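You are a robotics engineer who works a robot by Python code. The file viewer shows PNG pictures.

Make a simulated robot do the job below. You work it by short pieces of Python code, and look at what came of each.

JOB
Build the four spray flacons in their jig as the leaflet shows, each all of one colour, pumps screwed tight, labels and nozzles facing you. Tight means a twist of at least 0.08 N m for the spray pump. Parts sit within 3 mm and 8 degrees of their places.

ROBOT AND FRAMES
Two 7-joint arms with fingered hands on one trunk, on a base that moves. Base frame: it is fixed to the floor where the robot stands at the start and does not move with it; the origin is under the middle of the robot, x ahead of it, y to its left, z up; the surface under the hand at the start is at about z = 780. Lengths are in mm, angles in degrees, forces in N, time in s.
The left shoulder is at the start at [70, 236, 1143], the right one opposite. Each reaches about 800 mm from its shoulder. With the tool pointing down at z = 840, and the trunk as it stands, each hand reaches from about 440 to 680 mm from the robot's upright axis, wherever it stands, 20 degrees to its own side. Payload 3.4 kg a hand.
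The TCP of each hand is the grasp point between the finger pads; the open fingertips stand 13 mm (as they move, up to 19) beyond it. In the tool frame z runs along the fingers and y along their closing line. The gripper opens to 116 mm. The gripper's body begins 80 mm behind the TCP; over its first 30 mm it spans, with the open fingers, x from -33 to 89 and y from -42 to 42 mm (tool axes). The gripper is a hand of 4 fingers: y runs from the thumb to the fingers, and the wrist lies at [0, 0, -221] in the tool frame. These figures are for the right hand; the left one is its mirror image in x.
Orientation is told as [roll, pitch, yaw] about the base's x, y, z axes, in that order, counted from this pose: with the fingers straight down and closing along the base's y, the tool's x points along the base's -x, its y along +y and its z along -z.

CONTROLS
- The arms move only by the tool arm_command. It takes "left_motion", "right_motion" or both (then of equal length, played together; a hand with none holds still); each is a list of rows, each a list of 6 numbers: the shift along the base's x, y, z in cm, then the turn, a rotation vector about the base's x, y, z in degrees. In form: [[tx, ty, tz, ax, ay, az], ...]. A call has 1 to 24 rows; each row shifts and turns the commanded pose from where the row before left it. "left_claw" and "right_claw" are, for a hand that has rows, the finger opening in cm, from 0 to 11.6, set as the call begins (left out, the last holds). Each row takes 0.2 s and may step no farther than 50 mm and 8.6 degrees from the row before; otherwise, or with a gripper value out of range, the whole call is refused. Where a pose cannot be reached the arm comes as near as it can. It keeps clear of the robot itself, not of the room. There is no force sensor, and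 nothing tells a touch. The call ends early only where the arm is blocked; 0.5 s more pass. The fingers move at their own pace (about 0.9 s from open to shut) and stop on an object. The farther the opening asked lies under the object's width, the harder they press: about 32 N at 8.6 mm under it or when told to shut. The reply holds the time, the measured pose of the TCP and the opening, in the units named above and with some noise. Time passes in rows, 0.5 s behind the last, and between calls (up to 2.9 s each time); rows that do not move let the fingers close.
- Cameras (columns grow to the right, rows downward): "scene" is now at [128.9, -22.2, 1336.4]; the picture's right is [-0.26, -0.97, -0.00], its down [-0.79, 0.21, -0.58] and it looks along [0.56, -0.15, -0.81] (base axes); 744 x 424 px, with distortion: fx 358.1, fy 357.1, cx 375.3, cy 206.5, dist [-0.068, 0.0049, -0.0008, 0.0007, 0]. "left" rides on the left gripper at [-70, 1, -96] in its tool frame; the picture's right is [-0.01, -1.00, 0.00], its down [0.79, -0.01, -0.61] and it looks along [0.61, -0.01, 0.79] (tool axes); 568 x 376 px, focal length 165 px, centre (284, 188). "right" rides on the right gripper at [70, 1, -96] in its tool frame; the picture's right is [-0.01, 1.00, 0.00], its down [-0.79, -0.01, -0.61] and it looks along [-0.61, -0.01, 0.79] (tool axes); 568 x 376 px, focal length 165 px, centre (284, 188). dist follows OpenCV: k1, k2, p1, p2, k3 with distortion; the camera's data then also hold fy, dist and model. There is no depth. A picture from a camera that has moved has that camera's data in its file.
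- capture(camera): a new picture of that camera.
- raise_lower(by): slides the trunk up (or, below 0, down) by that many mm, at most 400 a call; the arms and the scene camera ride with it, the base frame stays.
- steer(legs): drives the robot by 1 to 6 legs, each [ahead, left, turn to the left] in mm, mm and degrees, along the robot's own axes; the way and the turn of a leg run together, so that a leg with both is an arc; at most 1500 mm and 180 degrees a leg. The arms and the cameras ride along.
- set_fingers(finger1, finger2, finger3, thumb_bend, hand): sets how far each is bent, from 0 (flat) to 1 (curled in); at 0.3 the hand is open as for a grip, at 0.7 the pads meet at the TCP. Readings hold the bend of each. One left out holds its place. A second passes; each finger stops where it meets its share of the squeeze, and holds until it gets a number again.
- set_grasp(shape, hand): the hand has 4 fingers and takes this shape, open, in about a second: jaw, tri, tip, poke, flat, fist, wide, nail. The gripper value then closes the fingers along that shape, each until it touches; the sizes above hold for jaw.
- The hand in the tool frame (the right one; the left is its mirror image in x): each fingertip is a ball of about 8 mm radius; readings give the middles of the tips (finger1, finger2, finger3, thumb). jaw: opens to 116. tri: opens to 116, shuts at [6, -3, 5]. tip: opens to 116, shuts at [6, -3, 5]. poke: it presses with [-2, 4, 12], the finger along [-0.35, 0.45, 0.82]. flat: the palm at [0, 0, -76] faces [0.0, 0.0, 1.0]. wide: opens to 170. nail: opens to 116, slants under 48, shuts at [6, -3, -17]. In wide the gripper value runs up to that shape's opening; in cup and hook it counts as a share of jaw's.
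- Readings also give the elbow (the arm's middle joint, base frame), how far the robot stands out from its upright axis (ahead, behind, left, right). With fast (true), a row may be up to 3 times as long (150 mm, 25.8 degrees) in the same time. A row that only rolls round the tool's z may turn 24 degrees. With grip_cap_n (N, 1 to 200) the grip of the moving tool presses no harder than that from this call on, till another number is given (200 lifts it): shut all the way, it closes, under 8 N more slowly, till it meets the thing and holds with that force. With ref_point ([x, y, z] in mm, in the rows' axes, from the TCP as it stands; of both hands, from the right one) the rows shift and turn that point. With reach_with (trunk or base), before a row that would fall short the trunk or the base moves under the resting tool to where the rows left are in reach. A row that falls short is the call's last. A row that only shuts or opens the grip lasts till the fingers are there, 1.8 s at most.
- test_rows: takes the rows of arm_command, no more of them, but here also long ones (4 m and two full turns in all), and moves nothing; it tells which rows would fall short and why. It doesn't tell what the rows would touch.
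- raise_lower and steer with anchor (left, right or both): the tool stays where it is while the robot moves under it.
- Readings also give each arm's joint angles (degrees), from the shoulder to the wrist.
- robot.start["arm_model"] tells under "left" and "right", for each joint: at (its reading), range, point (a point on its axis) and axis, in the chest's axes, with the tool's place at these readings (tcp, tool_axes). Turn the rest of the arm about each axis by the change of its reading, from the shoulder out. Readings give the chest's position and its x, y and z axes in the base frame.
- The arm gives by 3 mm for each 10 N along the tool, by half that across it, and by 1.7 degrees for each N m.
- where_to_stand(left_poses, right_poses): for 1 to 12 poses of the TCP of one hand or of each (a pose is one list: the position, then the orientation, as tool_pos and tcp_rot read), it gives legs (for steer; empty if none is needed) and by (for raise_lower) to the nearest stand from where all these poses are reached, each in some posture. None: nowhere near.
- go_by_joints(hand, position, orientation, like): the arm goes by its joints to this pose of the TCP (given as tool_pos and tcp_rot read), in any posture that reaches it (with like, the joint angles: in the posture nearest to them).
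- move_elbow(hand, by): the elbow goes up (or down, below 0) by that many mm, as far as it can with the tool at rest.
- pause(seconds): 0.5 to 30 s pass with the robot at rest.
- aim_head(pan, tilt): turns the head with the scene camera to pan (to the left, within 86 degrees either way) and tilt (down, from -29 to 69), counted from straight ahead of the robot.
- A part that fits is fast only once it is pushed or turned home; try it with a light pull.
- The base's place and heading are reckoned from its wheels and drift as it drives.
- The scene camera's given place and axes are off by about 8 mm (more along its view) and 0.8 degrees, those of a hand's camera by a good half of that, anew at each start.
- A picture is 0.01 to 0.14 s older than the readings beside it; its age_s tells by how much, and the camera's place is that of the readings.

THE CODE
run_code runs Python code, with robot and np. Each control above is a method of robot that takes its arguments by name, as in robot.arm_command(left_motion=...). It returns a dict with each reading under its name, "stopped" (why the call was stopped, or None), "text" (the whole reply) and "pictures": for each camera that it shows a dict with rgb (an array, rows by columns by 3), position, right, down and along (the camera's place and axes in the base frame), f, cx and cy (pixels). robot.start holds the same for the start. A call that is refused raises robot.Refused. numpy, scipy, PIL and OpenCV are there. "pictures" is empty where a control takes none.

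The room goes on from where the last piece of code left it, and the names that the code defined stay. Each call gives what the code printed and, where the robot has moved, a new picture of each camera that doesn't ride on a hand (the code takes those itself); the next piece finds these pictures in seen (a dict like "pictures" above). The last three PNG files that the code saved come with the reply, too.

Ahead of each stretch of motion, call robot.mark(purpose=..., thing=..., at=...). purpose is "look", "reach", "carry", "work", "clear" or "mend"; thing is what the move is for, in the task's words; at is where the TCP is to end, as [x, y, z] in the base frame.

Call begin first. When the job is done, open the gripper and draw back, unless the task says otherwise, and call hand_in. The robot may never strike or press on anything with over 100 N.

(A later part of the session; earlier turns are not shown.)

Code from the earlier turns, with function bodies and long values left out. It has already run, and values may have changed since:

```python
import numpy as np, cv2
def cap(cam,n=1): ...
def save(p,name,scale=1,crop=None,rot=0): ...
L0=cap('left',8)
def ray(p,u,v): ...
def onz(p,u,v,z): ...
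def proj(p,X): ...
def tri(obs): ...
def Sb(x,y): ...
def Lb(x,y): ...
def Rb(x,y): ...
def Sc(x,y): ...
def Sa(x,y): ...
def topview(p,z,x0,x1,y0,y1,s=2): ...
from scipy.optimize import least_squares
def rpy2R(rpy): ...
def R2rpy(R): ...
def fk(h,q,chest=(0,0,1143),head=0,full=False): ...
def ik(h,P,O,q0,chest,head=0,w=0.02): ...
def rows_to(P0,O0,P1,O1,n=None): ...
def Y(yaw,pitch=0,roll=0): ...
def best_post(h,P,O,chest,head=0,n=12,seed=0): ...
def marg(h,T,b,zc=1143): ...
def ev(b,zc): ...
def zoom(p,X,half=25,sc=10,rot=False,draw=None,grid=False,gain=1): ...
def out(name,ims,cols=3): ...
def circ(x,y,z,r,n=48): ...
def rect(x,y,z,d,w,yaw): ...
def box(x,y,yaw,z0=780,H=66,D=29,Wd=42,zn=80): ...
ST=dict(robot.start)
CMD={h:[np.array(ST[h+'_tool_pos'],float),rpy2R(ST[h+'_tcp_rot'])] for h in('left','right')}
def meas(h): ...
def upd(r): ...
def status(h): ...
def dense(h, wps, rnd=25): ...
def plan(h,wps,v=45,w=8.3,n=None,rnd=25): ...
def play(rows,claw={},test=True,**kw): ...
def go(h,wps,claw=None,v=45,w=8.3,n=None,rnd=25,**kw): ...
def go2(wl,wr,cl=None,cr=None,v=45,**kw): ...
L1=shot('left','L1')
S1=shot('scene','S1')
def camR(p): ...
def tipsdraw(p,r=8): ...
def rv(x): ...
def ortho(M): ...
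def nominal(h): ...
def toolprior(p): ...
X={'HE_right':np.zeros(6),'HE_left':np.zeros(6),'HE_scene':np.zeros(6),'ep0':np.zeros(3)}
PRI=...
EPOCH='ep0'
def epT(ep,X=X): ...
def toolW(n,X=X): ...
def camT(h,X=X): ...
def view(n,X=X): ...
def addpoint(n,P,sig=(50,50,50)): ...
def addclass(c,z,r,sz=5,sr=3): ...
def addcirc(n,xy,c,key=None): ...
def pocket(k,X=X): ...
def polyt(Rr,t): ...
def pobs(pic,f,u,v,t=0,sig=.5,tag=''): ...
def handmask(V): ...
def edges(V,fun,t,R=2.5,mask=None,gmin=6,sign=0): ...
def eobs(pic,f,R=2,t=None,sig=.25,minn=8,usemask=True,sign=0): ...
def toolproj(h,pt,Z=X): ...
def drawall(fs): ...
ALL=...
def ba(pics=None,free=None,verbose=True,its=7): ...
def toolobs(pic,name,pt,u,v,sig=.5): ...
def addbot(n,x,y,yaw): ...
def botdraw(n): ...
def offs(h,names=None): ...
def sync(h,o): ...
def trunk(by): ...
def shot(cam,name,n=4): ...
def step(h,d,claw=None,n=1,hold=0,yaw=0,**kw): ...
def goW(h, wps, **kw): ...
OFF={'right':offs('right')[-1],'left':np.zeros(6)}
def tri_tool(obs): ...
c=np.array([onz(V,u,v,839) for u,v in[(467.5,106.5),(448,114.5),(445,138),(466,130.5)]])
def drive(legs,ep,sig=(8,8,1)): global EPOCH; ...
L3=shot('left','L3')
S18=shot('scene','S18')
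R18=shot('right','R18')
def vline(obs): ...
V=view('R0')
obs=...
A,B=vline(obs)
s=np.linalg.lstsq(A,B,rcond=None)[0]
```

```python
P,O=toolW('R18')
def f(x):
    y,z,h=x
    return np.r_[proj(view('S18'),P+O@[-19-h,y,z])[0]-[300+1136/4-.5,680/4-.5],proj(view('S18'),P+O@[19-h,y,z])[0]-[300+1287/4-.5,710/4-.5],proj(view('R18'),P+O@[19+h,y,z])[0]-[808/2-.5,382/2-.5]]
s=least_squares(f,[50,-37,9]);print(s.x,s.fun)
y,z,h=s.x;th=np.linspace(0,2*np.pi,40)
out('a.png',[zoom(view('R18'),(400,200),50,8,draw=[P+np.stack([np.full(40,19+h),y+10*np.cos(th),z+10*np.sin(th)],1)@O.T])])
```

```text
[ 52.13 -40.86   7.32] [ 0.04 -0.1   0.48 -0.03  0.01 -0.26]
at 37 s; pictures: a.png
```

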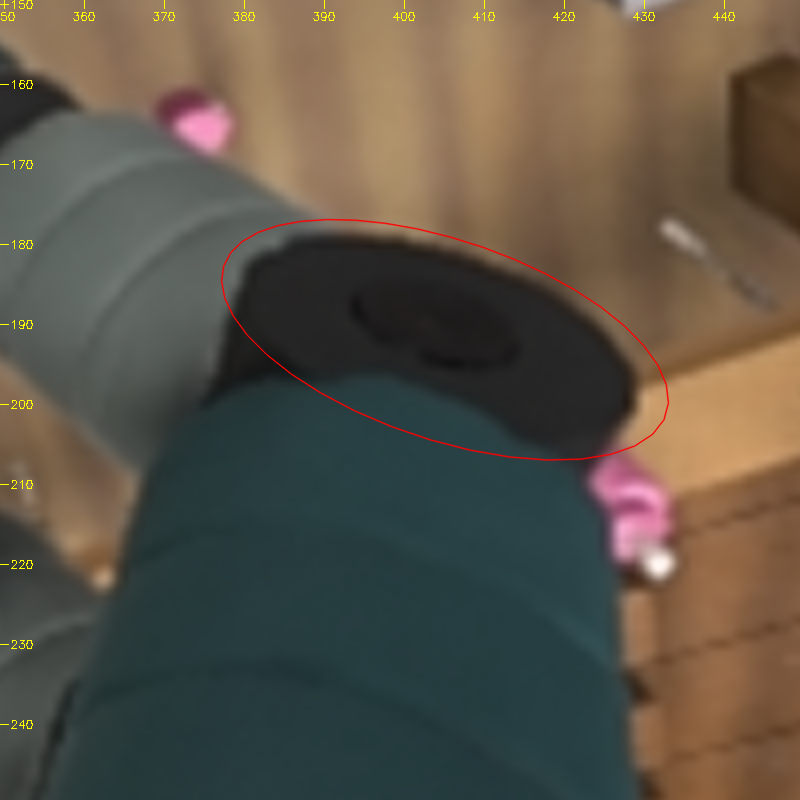

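```python
b=X['bPur']
def leanO(yaw,lean):
    O=Y(yaw);return O@rv([lean,0,0])
O=leanO(b[2]+90,5);print(O[:,2])
if O[0,2]<0: O=leanO(b[2]+90,-5)
print(O[:,2]);OP=O
OFF['left']=offs('left')[-1];print(OFF)
robot.mark(purpose='reach',thing='purple bottle',at=[b[0],b[1],831])
goW('left',[([755,432,985],None),([b[0]-1,b[1],893],OP)],claw=37,v=40)
L4=shot('left','L4')
out('a.png',[zoom(view('L4'),(281,150),60,9,draw=botdraw('bPur'))]);save(L4,'b.png',2.5)
print(toolW('L4')[0])
```

```text
[ 0.08  0.03 -1.  ]
[ 0.08  0.03 -1.  ]
{'right': array([-0.6, -0.5, -1. ,  0. ,  0. ,  0. ]), 'left': array([-0.16, -0.9 , -1.7 ,  0.11, -0.01, -0.23])}
left pos [774.5 433.1 893.7] rot [ -5.1  -0.2 113.3] w 36.7 | meas-cmd [ 0.5  -0.42 -1.  ] [0.34, -0.02, 0.02] 
   q [ 93.   59.8 -88.   71.6 -93.1  90.7  35.1] elbow [ 451.8  458.3 1088.6] chest [ 221.3    0.5 1081.2] t 38.1
[771.53 431.34 894.32]
at 38 s; pictures: scene, a.png, b.png
```

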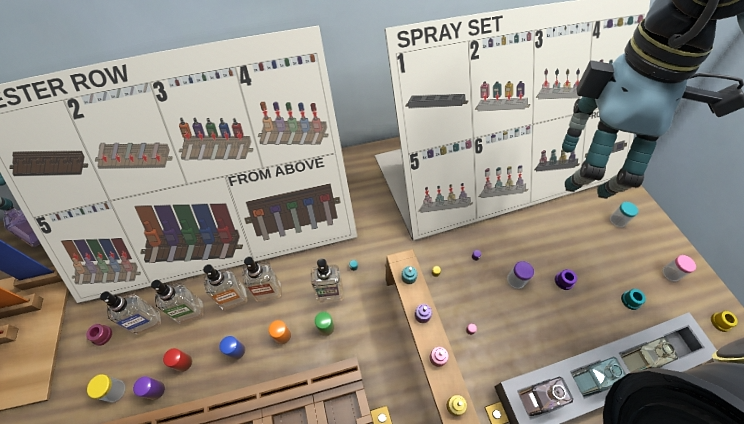

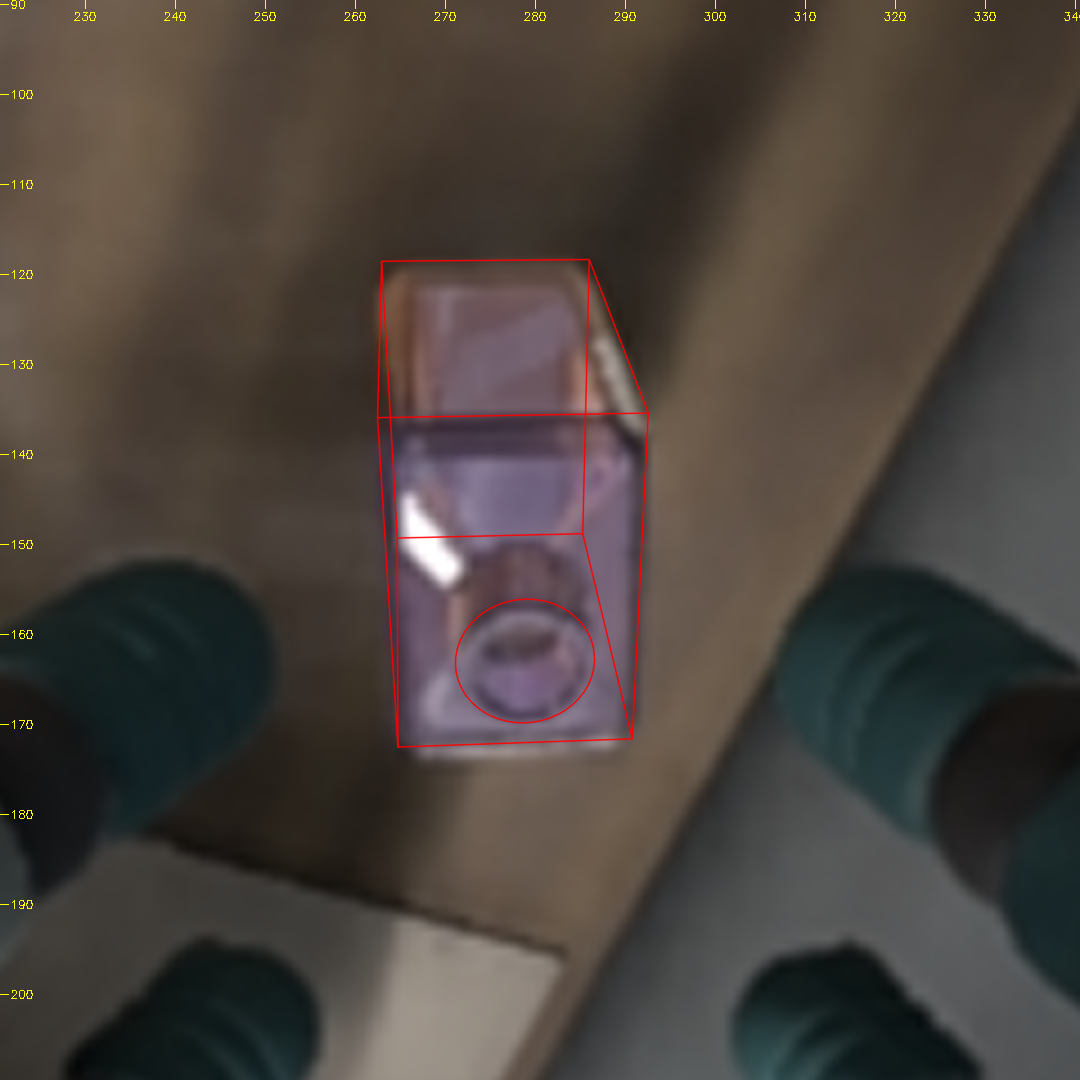

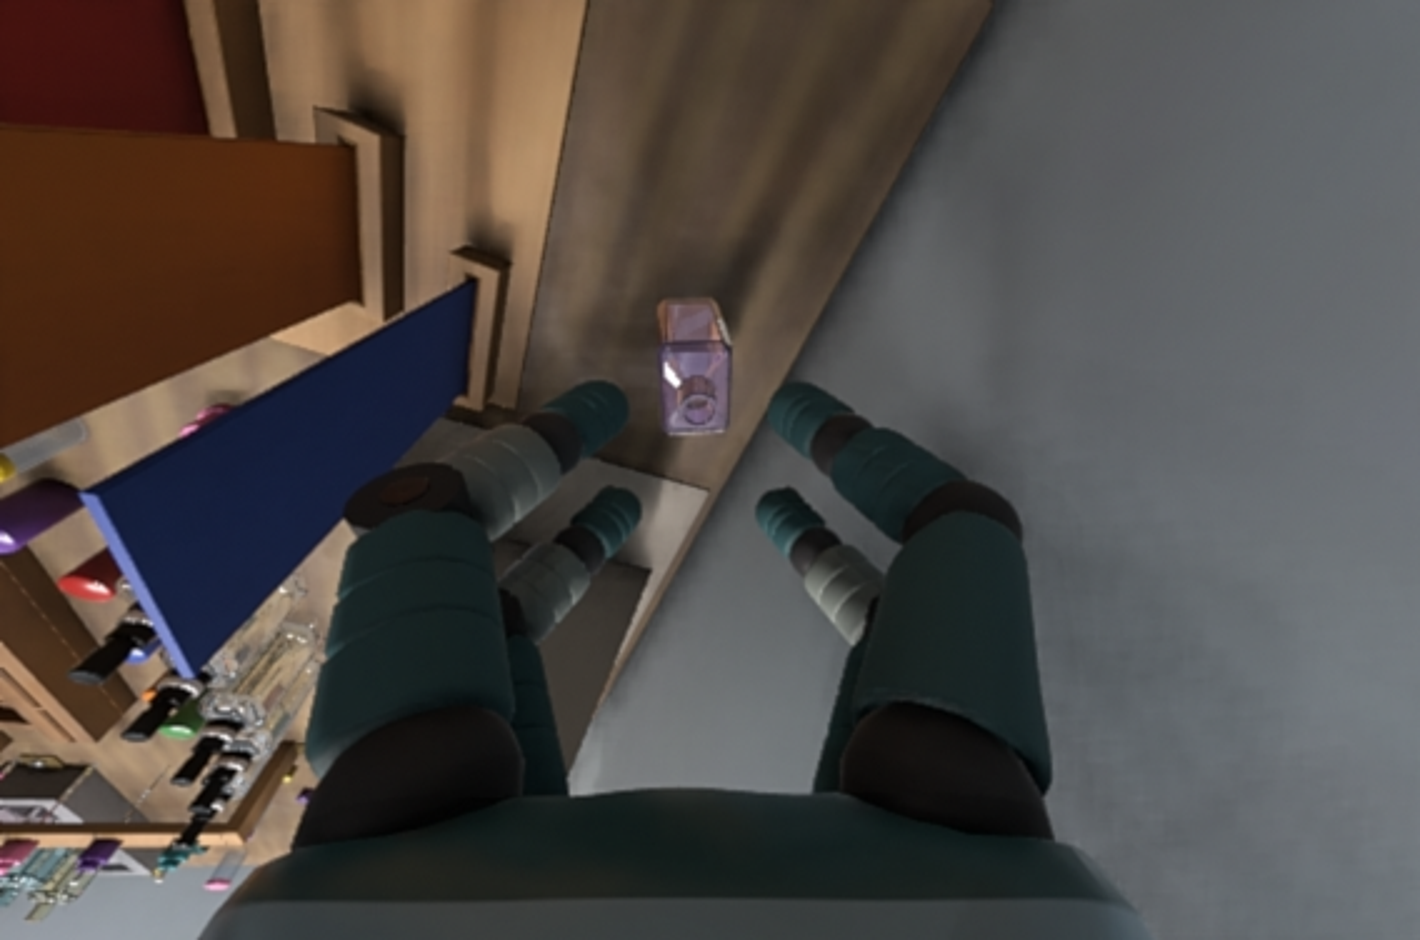

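```python
print(ST['left_fingertips'],toolproj('left',[[-19,0,4.3],[19,0,4.3]]))
toolobs('L4','near',[-19,0,4.3],278.9,163,.4);toolobs('L4','far',[19,0,4.3],279.05,203.9,.4)
for u,v,t in[(262.5,136.5,1),(292.6,135.8,2),(290.5,173,3),(264.7,174,0)]: pobs('L4','bPur',u,v,t,.6)
pobs('L4','bPurN.c',279,163.5,0,.5)
_=ba(verbose=['bPur','ep1']);b=X['bPur']
OFF['left']=offs('left')[-1];print(OFF,toolW('L4')[0])
OP=leanO(b[2]+90,-5);OP=OP if OP[0,2]>0 else leanO(b[2]+90,5)
goW('left',[([b[0],b[1],831],OP)],v=22)
L5=shot('left','L5')
out('a.png',[zoom(view('L5'),(281,180),60,9,draw=botdraw('bPur'),gain=1.4)])
print(toolW('L5')[0],b)
```

```text
[[-19.0, 25.9, 5.9], [18.4, 25.8, 5.0], [19.0, -26.4, 4.8], [-19.1, -26.9, 4.2]] [[281.13 163.13]
 [280.97 204.86]]
HE_scene [ 5.36 -2.16 12.19 -0.01  0.12  0.2 ] +- [0.84 0.92 0.75 0.09 0.08 0.06]
HE_left [-3.41 -2.96  2.54  0.1  -0.03 -0.09] +- [0.49 0.29 0.58 0.08 0.1  0.08]
HE_right [-0.15  1.49  0.58  0.29  0.08 -0.29] +- [0.3  0.24 0.47 0.06 0.05 0.05]
ep1 [-2.55 -0.47 -0.04] +- [0.57 0.78 0.07]
bPur [773.79 431.61  22.83] +- [1.05 0.77 0.65]
S18 med 0.16 [-0.11  0.42 -0.01 -0.02 -0.02 -0.03] [('jigtop', 1.5)]
R18 med 0.17 [ 0.13 -0.15 -0.1   0.   -0.01 -0.01] [('jigtop', 1.9), ('capPur', 0.7), ('colPurH', 1.0)]
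L3 med 0.32 [-0.01 -0.03  0.   -0.    0.    0.  ] [('bPur', 0.7), ('bPurN.c', 0.9)]
L4 med 0.20 [-0.08  0.   -0.1   0.01  0.    0.  ] [('bPur', 0.6)]
{'right': array([-0.6, -0.5, -1. ,  0. ,  0. ,  0. ]), 'left': array([-0.39, -1.27, -0.47,  0.35,  0.03,  0.  ])} [771.37 431.23 894.23]
left pos [775.5 434.1 830.2] rot [ -5.    0.4 112.6] w 36.8 | meas-cmd [-0.92  0.2  -1.27] [-0.02, -0.13, -0.27] 
   q [ 85.8  59.5 -89.2  70.4 -93.5  82.2  34. ] elbow [ 453.2  455.5 1068.4] chest [ 221.4    0.5 1081.2] t 39.4
[773.45 432.35 829.73] [773.79 431.61  22.83]
at 39 s; pictures: scene, a.png
```

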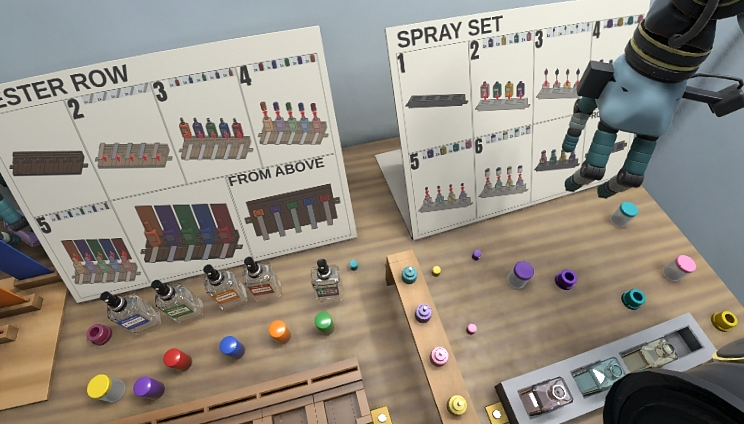

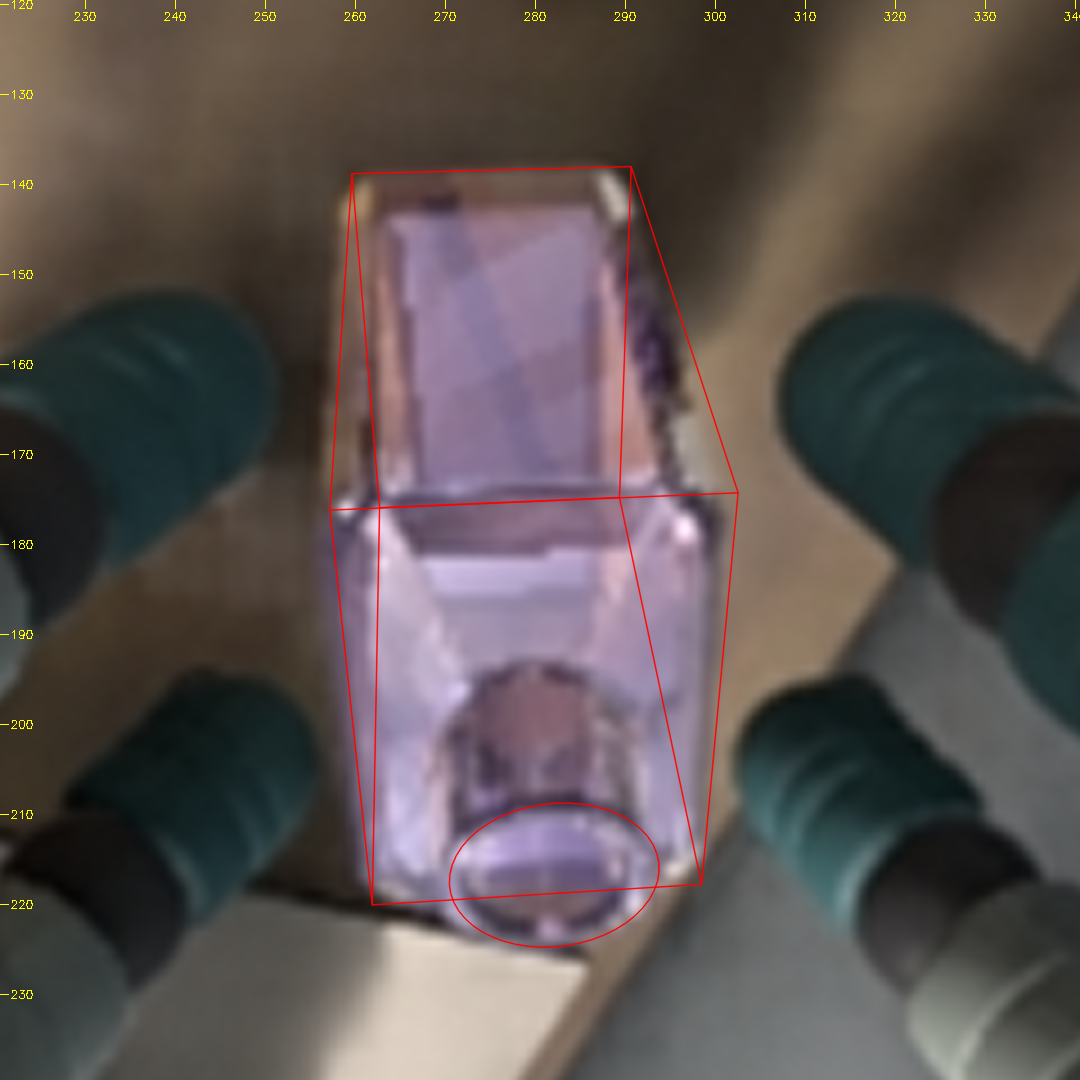

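```python
step('left',[-.5,-.5,0.5],claw=0,n=1,hold=3,grip_cap_n=9)
L6=shot('left','L6')
robot.mark(purpose='carry',thing='purple bottle',at=[352,-440,838])
goW('left',[([772,432,850],None),([755,434,1012],None),([640,432,1012],None)],v=40,rnd=15)
print(ST['left_fingertips'])
L7=shot('left','L7')
out('a.png',[zoom(view(n),(281,180),55,8,gain=1.2) for n in('L6','L7')])
V=view('L0');print('cabinet',[onz(V,1378/2.5,642/2.5,z) for z in(700,850,1000)],onz(V,1070/2.5,645/2.5,850),onz(V,822/2.5,670/2.5,0),onz(V,880/2.5,430/2.5,0))
```

```text
left pos [777.4 432.8 830.4] rot [ -5.    0.4 112.6] w 24.3 | meas-cmd [ 1.48 -0.6  -1.57] [-0.02, -0.13, -0.27] 
   q [ 85.9  59.6 -89.1  70.7 -93.6  82.3  34.2] elbow [ 451.5  458.4 1070.2] chest [ 221.5    0.6 1081.2] t 40.9
   tips [[-19.0, 19.7, 4.9], [19.3, 20.1, 4.3], [18.9, -19.9, 3.2], [-19.6, -19.7, 4.5]] bend [0.62, 0.62, 0.62, 0.62]
left pos [ 642.   432.5 1012.9] rot [ -5.    0.1 112.8] w 24.4 | meas-cmd [-0.63 -1.69  0.43] [0.25, -0.01, -0.07] 
   q [104.7  81.1 -79.1 101.1 -86.2 110.5  43.2] elbow [ 355.6  500.8 1104.8] chest [ 221.7    0.7 1081.5] t 43.3
[[-18.2, 18.6, 5.2], [18.9, 19.2, 4.1], [18.9, -19.9, 3.2], [-19.0, -18.4, 3.8]]
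cabinet [array([ -260.6 , -1350.81,   700.  ]), array([  -4.96, -899.9 ,  850.  ]), array([ 250.69, -448.99, 1000.  ])] [ -16.59 -510.96  850.  ] [-1770.4   -686.05     0.  ] [-221.78 -599.37    0.  ]
at 43 s; pictures: scene, a.png
```

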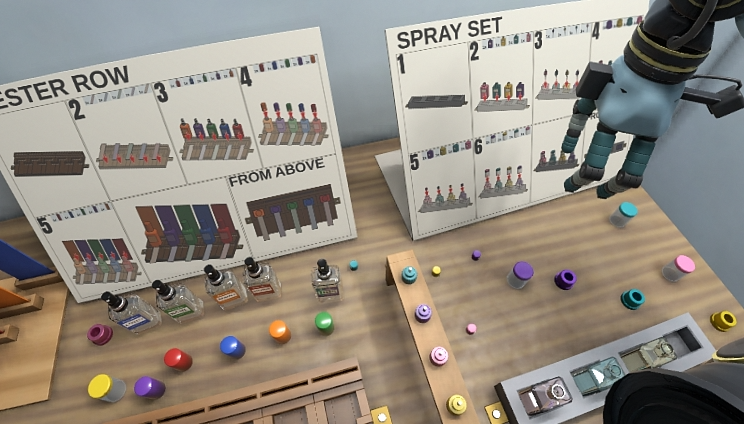

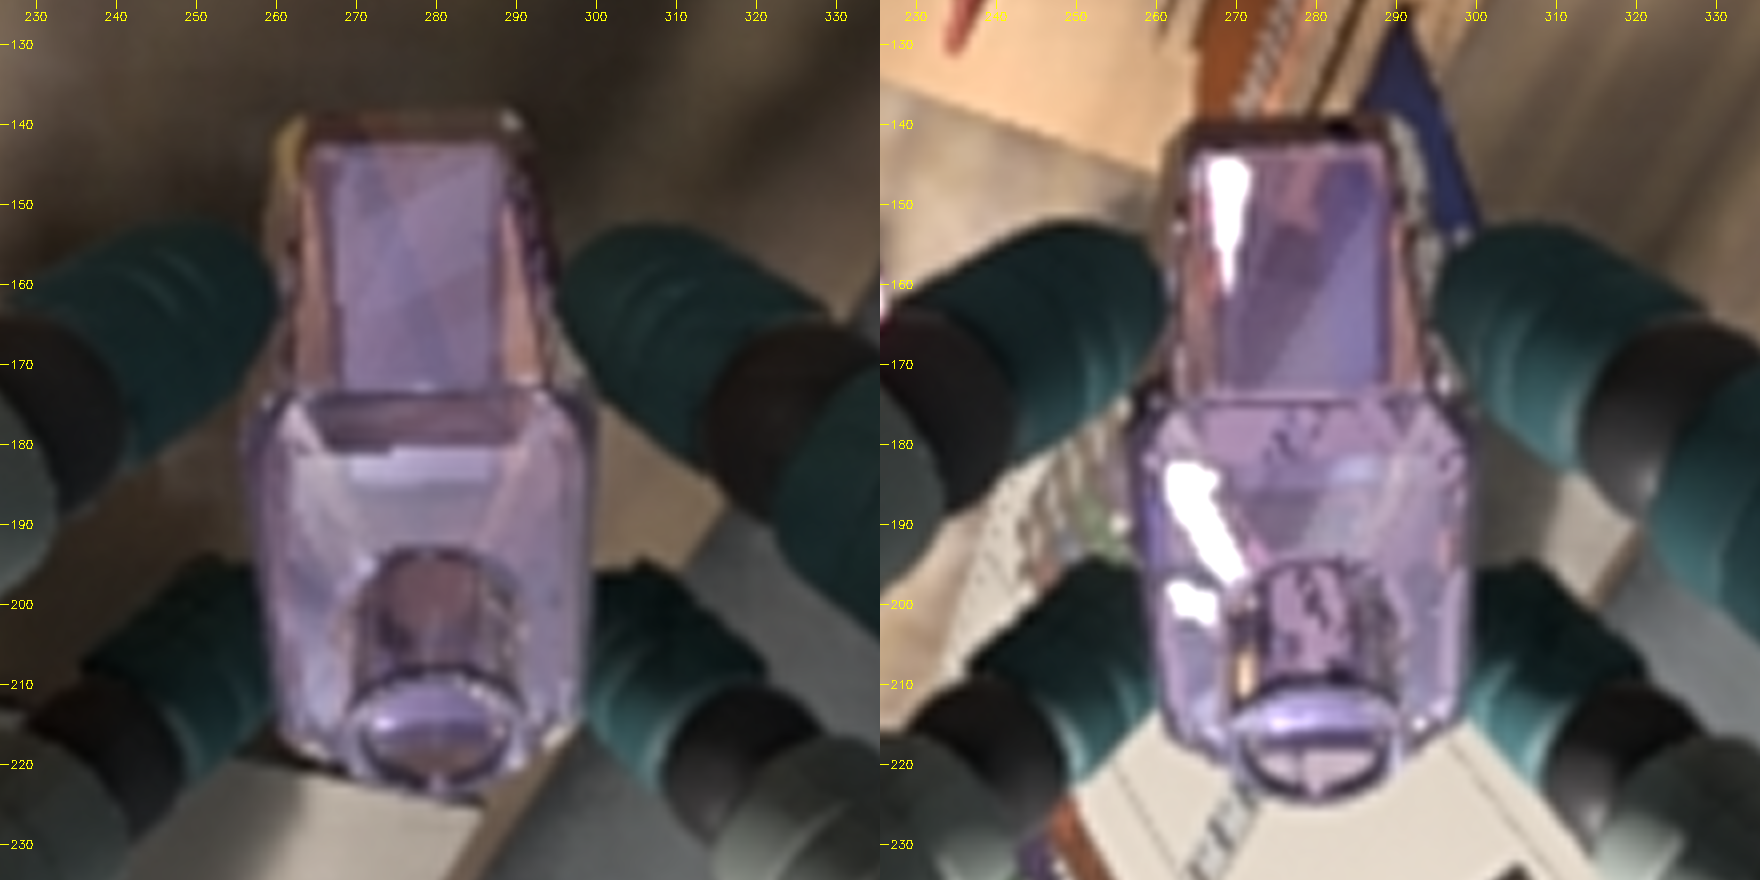

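```python
V=view('L0')
for z in (800,815,830):
    print(z,[onz(V,u/2.5,v/2.5,z).round() for u,v in[(1378,642),(1070,645),(1275,685),(1160,690),(1110,718),(1095,800)]])
def atx(V,u,v,x): o,d=ray(V,u,v);return (o+d*(x-o[0])/d[0]).round()
print([atx(V,1410/2.5,790/2.5,-150),atx(V,1315/2.5,800/2.5,-230),atx(V,1255/2.5,925/2.5,-220)])
save(L0,'a.png',6,(320,160,568,376))
save(L1,'b.png',6,(120,150,280,320))
```

```text
800 [array([  -90., -1050.,   800.]), array([-104., -593.,  800.]), array([ -226., -1009.,   800.]), array([-246., -827.,  800.]), array([-359., -808.,  800.]), array([ -858., -1069.,   800.])]
815 [array([  -65., -1005.,   815.]), array([ -78., -569.,  815.]), array([-194., -966.,  815.]), array([-213., -791.,  815.]), array([-321., -774.,  815.]), array([ -798., -1023.,   815.])]
830 [array([ -39., -960.,  830.]), array([ -51., -544.,  830.]), array([-163., -923.,  830.]), array([-181., -756.,  830.]), array([-284., -739.,  830.]), array([-738., -977.,  830.])]
[array([-150., -936.,  966.]), array([-230., -898.,  956.]), array([-220., -679., 1076.])]
at 43 s; pictures: a.png, b.png
```

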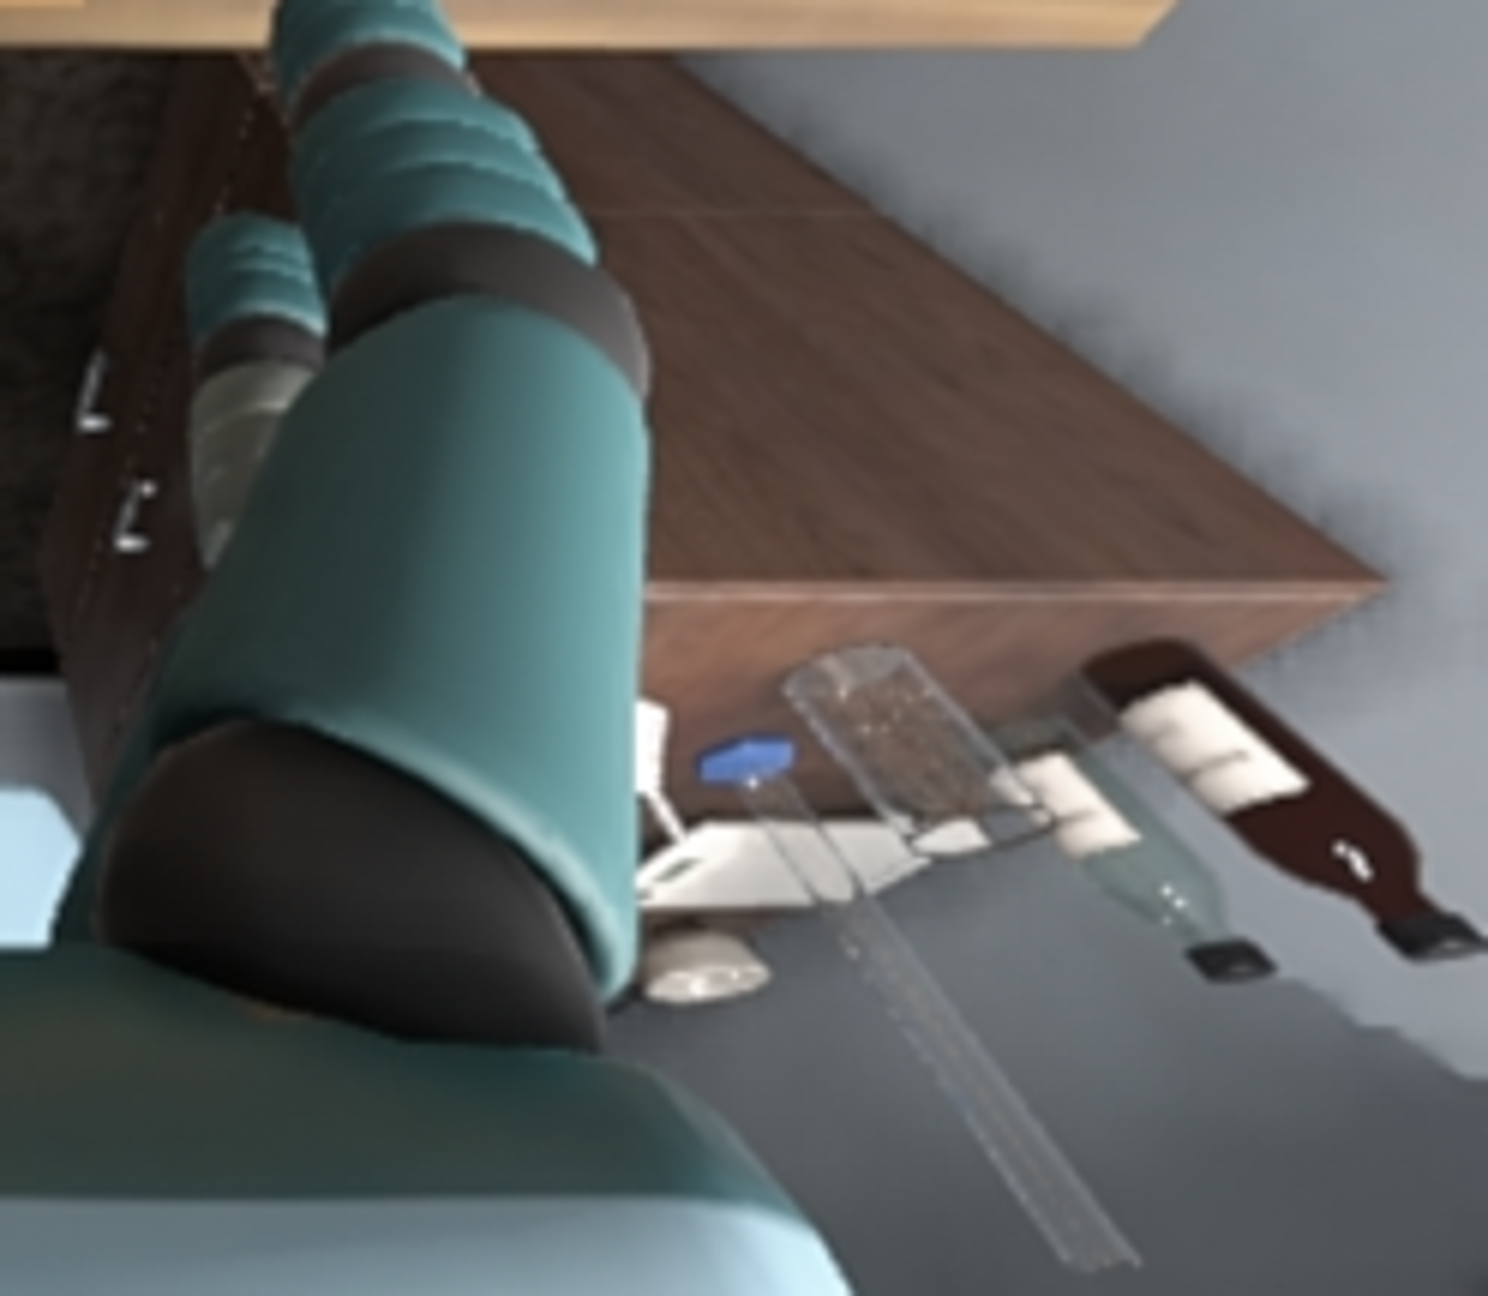

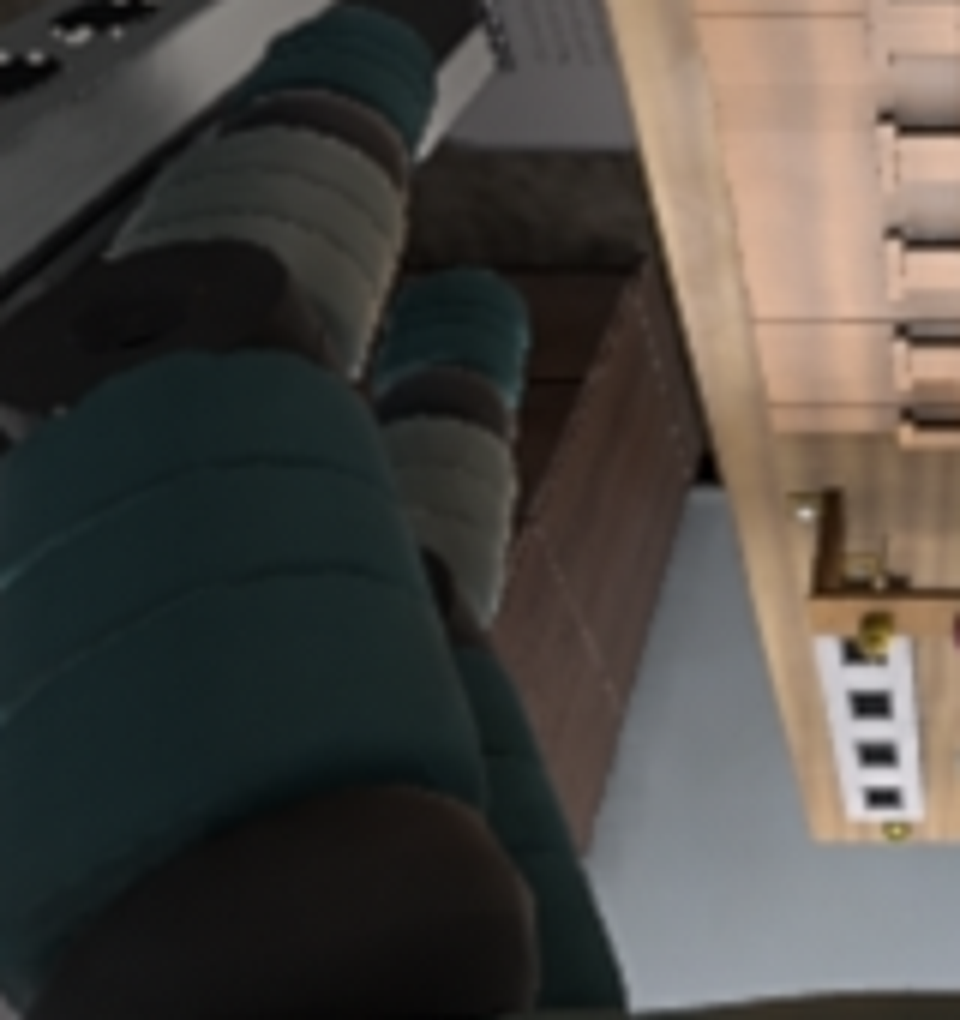

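```python
V=view('L1');print('cab floor corner',onz(V,227,193.7,0),onz(V,190,194.5,0),'base side',[onz(V,210,175,z) for z in(150,250)])
V=view('R17');print('base outline',[onz(V,u/2.5,v/2.5,200).round() for u,v in[(822,255),(900,165),(1020,105),(1095,130)]])
print('leg',onz(view('S0'),400+312/3,200+452/3,0))
```

```text
cab floor corner [ -72.87 -576.13    0.  ] [-407.95 -587.48    0.  ] base side [array([ -96.35, -279.16,  150.  ]), array([ -44.73, -214.03,  250.  ])]
base outline [array([ 202., -168.,  200.]), array([  41., -231.,  200.]), array([-139., -214.,  200.]), array([-238., -121.,  200.])]
leg [ 313.38 -554.79    0.  ]
at 43 s; pictures: none, as the robot has not moved
```

```python
robot.mark(purpose='carry',thing='purple bottle',at=[352,-440,838])
r=drive([[-189,-248,-15]],'ep2',sig=(12,12,1.5))
L8=shot('left','L8');S19=shot('scene','S19');R19=shot('right','R19')
for nm_,n in(('a.png','S19'),('b.png','R19'),('c.png','L8')):
    V=view(n);W_=V['rgb'].shape[1];out(nm_,[zoom(V,(W_/2,W_/2-60),W_//2,2,draw=drawall(ALL))[:int(V['rgb'].shape[0]*2+140)]])
```

```text
[   0.7 -218.7  -14.7] None
left pos [ 520.6   92.2 1013.5] rot [-4.9  0.1 97.9] w 23.3 | meas-cmd [ 0.28 -0.74  1.03] [0.23, 0.03, -0.27] 
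   q [104.7  81.  -79.1 101.  -86.1 110.6  43.2] elbow [ 262.9  233.9 1103.8] chest [   3.7 -216.4 1081.3] t 45.7
right pos [ 242.6 -633.8  959. ] rot [-0.2  0.1 45.1] w 47.3 | meas-cmd [-0.32 -0.47 -1.  ] [-0.21, -0.07, -0.1] 
   q [ 10.8  93.5   8.3 128.6 -75.4 102.6  70. ] elbow [ -39.6 -734.  1107.2] chest [   3.7 -216.4 1081.3] t 45.7
at 46 s; pictures: scene, a.png, b.png, c.png
```

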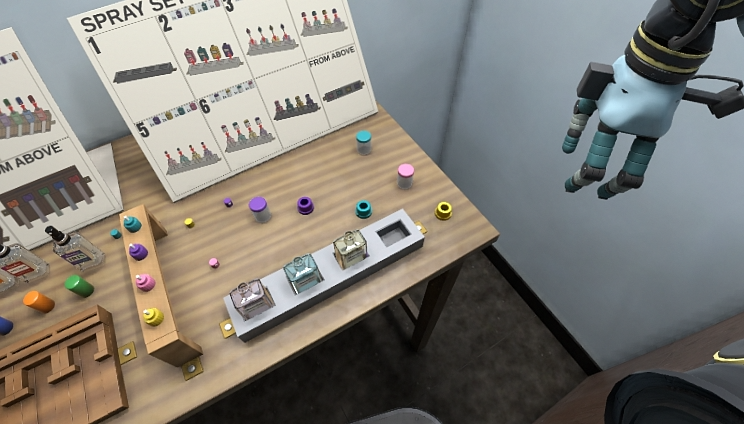

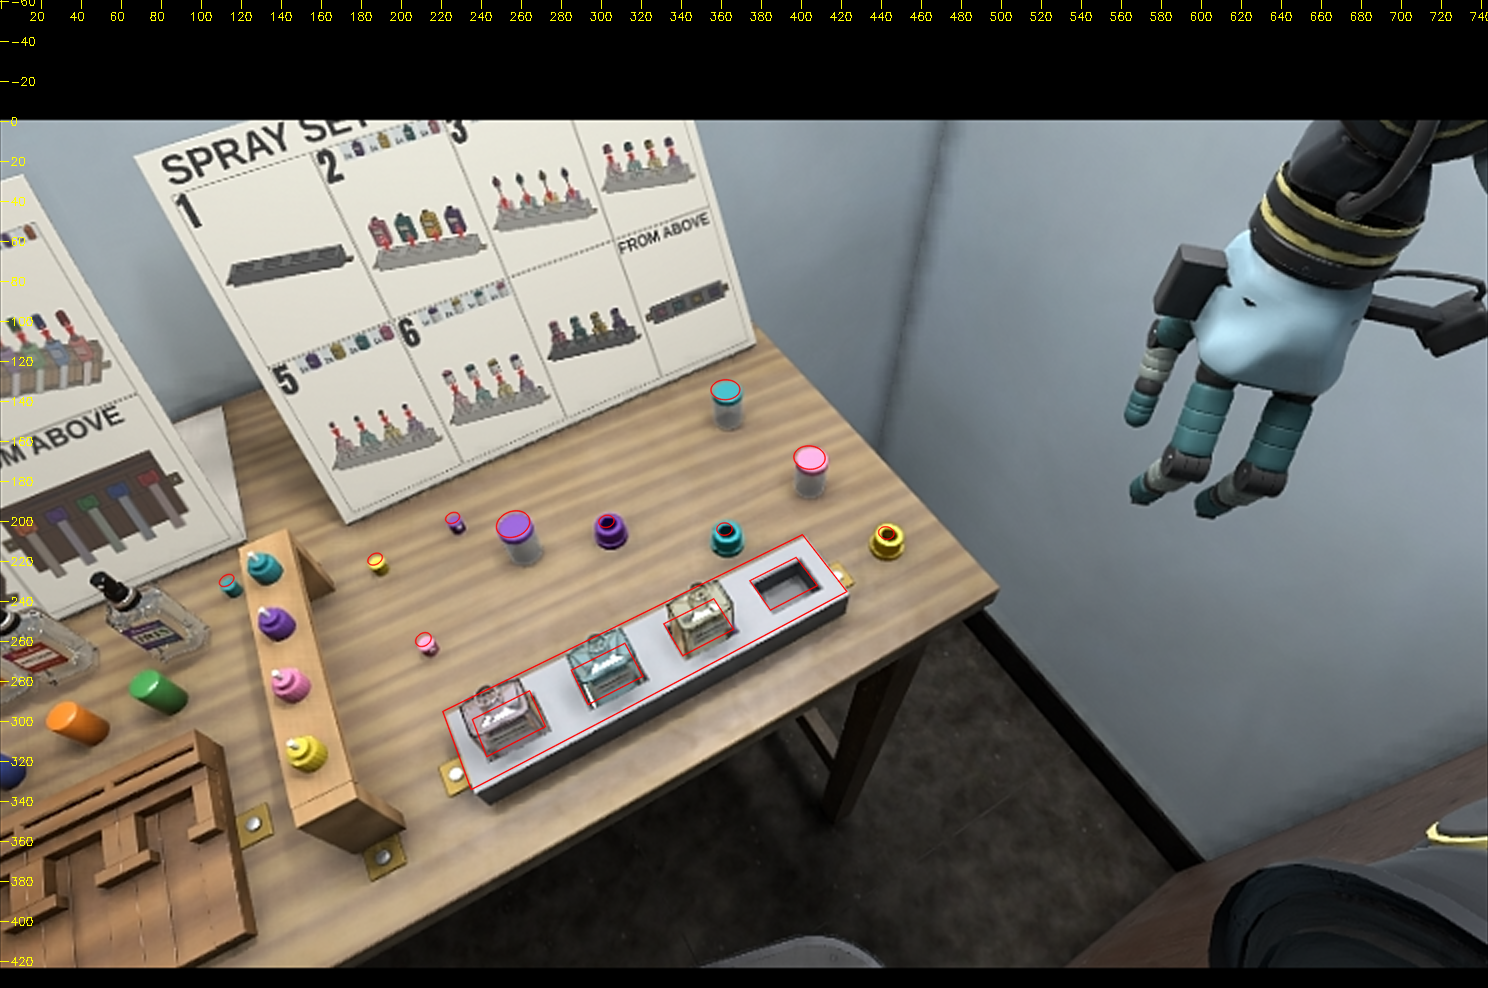

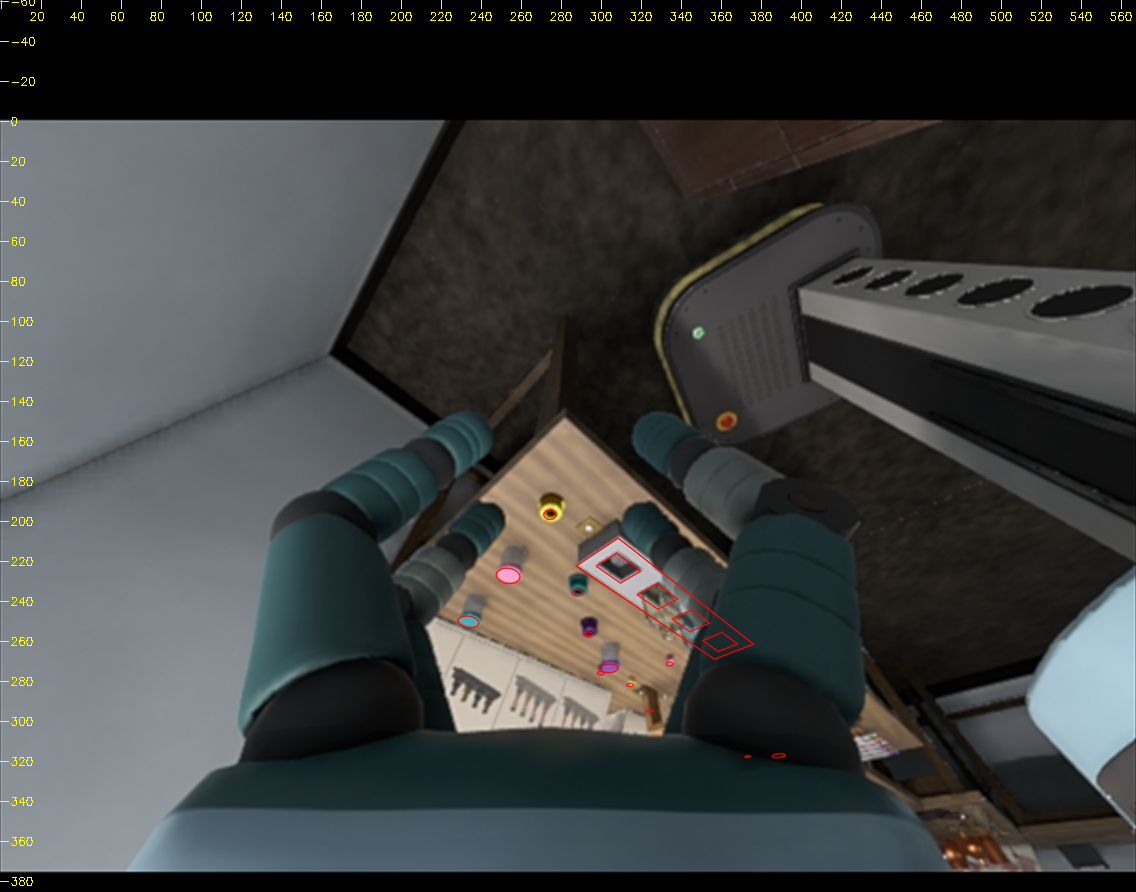

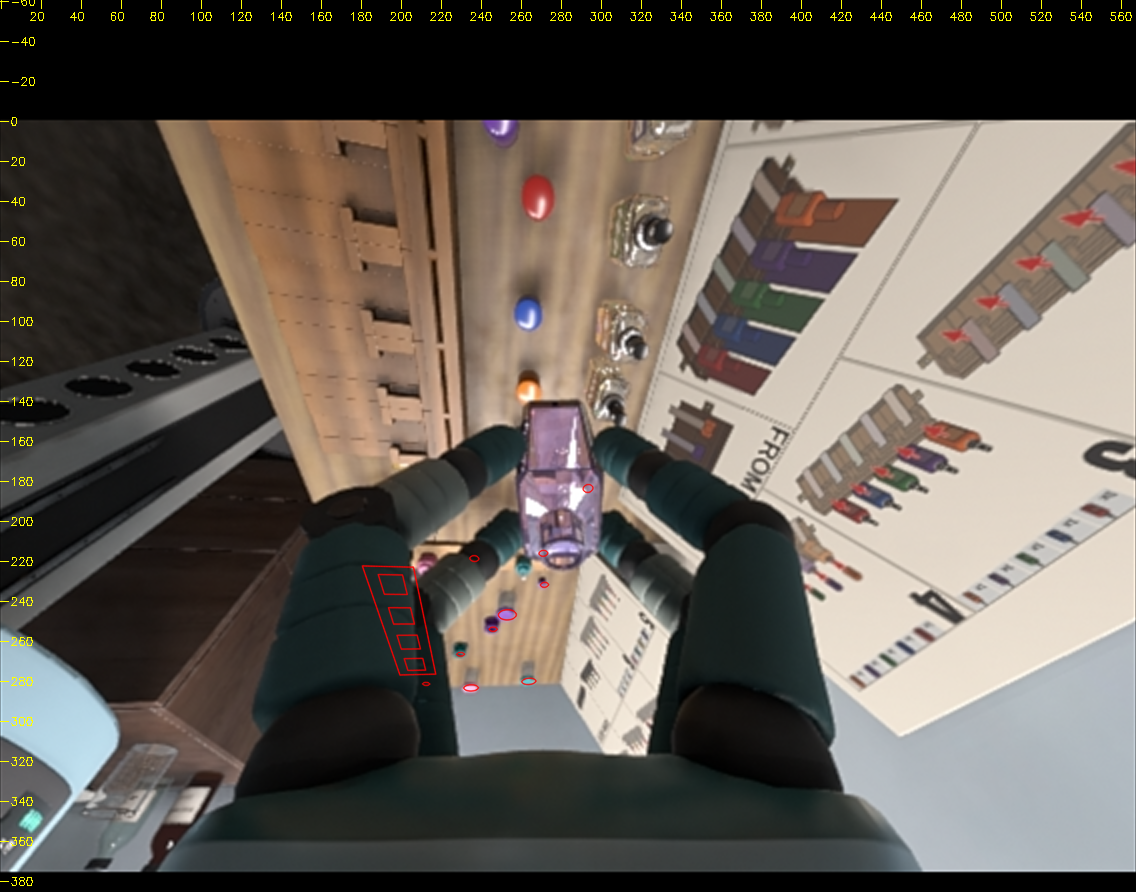

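```python
for it in range(2):
    for f in('jigtop','capPink','capTeal','capPur','actPink','actYel','colPurH','colTealH','colYelH','pk3'): eobs('S19',f,2.5 if it==0 else 1.3,sig=.5 if f=='pk3' else .25)
    for f in('capPink','capTeal','colYelH','jigtop'): eobs('R19',f,1.5)
    _=ba(verbose=['jig','ep2'] if it else False)
out('a.png',[zoom(view('L8'),(281,182),50,10,gain=1.1)])
print(toolproj('left',[[-19,0,50],[-19,0,-9],[19,0,-9],[0,0,-25]]))
```

```text
HE_scene [ 5.43 -2.5  12.16 -0.03  0.1   0.19] +- [0.76 0.84 0.71 0.08 0.07 0.06]
jig [ 352.01 -332.8   811.06    0.48   60.37  288.41   71.87   29.37   41.1 ] +- [0.21 0.27 0.45 0.05 0.08 0.29 0.12 0.15 0.14]
HE_left [-3.45 -2.97  2.51  0.1  -0.02 -0.09] +- [0.49 0.28 0.57 0.08 0.1  0.08]
HE_right [-0.16  1.47  0.57  0.28  0.08 -0.29] +- [0.3  0.24 0.47 0.05 0.04 0.05]
ep2 [ 1.72  1.58 -0.25] +- [1.02 0.93 0.1 ]
L3 med 0.32 [-0.02 -0.03  0.   -0.    0.    0.  ] [('bPur', 0.7), ('bPurN.c', 0.9)]
L4 med 0.19 [-0.08  0.   -0.1   0.01  0.    0.  ] [('bPur', 0.6)]
S19 med 0.15 [ 0.17 -0.01  0.11 -0.   -0.01  0.05] [('pk3', 0.6)]
R19 med 0.19 [-0.07  0.01  0.13  0.01  0.   -0.02] []
[[280.08 137.82]
 [278.68 173.57]
 [279.03 216.62]
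 [278.33 214.74]]
at 46 s; pictures: a.png
```

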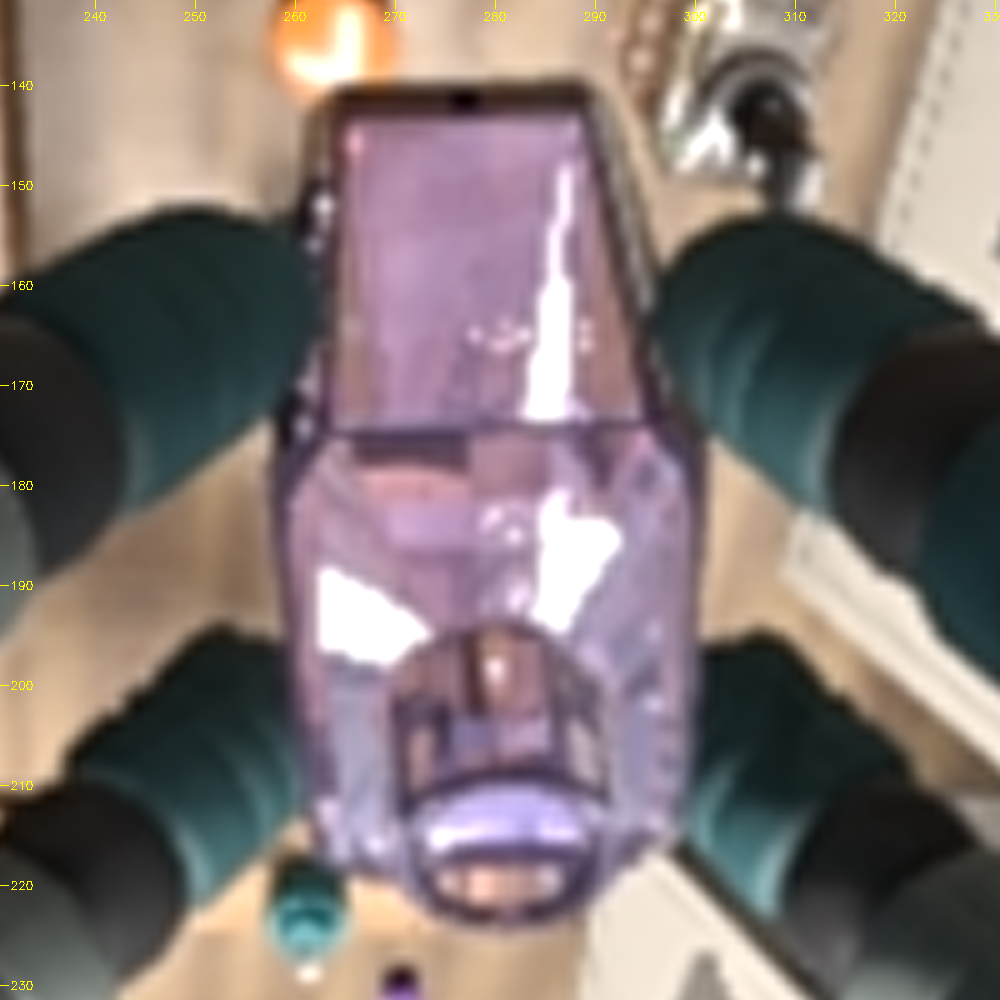

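```python
pk=pocket(3);jy=X['jig'][3]
OFF['left']=np.array([0,-.5,.3,0,0,0])
OB=leanO(-90+jy,3.1)
robot.mark(purpose='carry',thing='purple bottle',at=[pk[0],pk[1],838])
goW('left',[([450,-150,975],leanO(5,4)),([372,-430,940],OB),([pk[0],pk[1],905],None),([pk[0],pk[1],868],None)],v=45)
print(ST['left_fingertips'])
L9=shot('left','L9');S20=shot('scene','S20')
for f in('jigtop','colYelH','capPink'): print(eobs('L9',f,2.5))
_=ba(verbose=['jig','ep2']);print(toolW('L9')[0],R2rpy(toolW('L9')[1]),pocket(3))
out('a.png',[zoom(view('L9'),(281,175),55,9,draw=drawall(ALL[:5])),zoom(view('S20'),(pk[0],pk[1],830),37,12,draw=drawall(ALL[:5]))])
```

```text
left pos [ 354.4 -440.8  866.1] rot [ -3.4  -0.3 -89.5] w 21.7 | meas-cmd [ 1.26 -0.67 -1.6 ] [-0.3, 0.3, -0.24] 
   q [ 89.7  -6.3 -88.2  75.9 -87.6  91.  -82.3] elbow [ 374.4 -132.4 1080.7] chest [   3.7 -220.3 1081.1] t 52.8
[[-19.4, 17.8, 4.2], [18.9, 19.2, 4.1], [18.9, -19.9, 3.2], [-18.9, -18.5, 4.0]]
44
24
26
HE_scene [ 5.41 -2.61 12.51 -0.04  0.11  0.2 ] +- [0.71 0.82 0.68 0.08 0.07 0.06]
jig [ 352.07 -332.78  810.87    0.47   60.36  288.4    71.86   29.36   41.1 ] +- [0.21 0.26 0.43 0.05 0.08 0.28 0.12 0.15 0.14]
HE_left [-3.27 -3.02  2.46  0.1  -0.05 -0.1 ] +- [0.41 0.26 0.5  0.08 0.08 0.07]
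HE_right [-0.21  1.44  0.76  0.29  0.09 -0.27] +- [0.29 0.24 0.45 0.05 0.04 0.05]
ep2 [ 1.1   2.09 -0.22] +- [0.73 0.7  0.08]
L4 med 0.18 [-0.08  0.02 -0.11  0.01  0.    0.  ] [('bPur', 0.6)]
S19 med 0.14 [ 0.39 -0.23  0.03 -0.02 -0.02  0.02] [('pk3', 0.6)]
R19 med 0.20 [ 0.1  -0.26  0.06 -0.02 -0.01 -0.06] []
L9 med 0.19 [-0.25  0.36  0.41 -0.    0.01  0.02] []
[ 353.35 -440.19  867.24] [ -3.44  -0.31 -89.72] [ 352.96 -440.56  810.87]
at 53 s; pictures: scene, a.png
```

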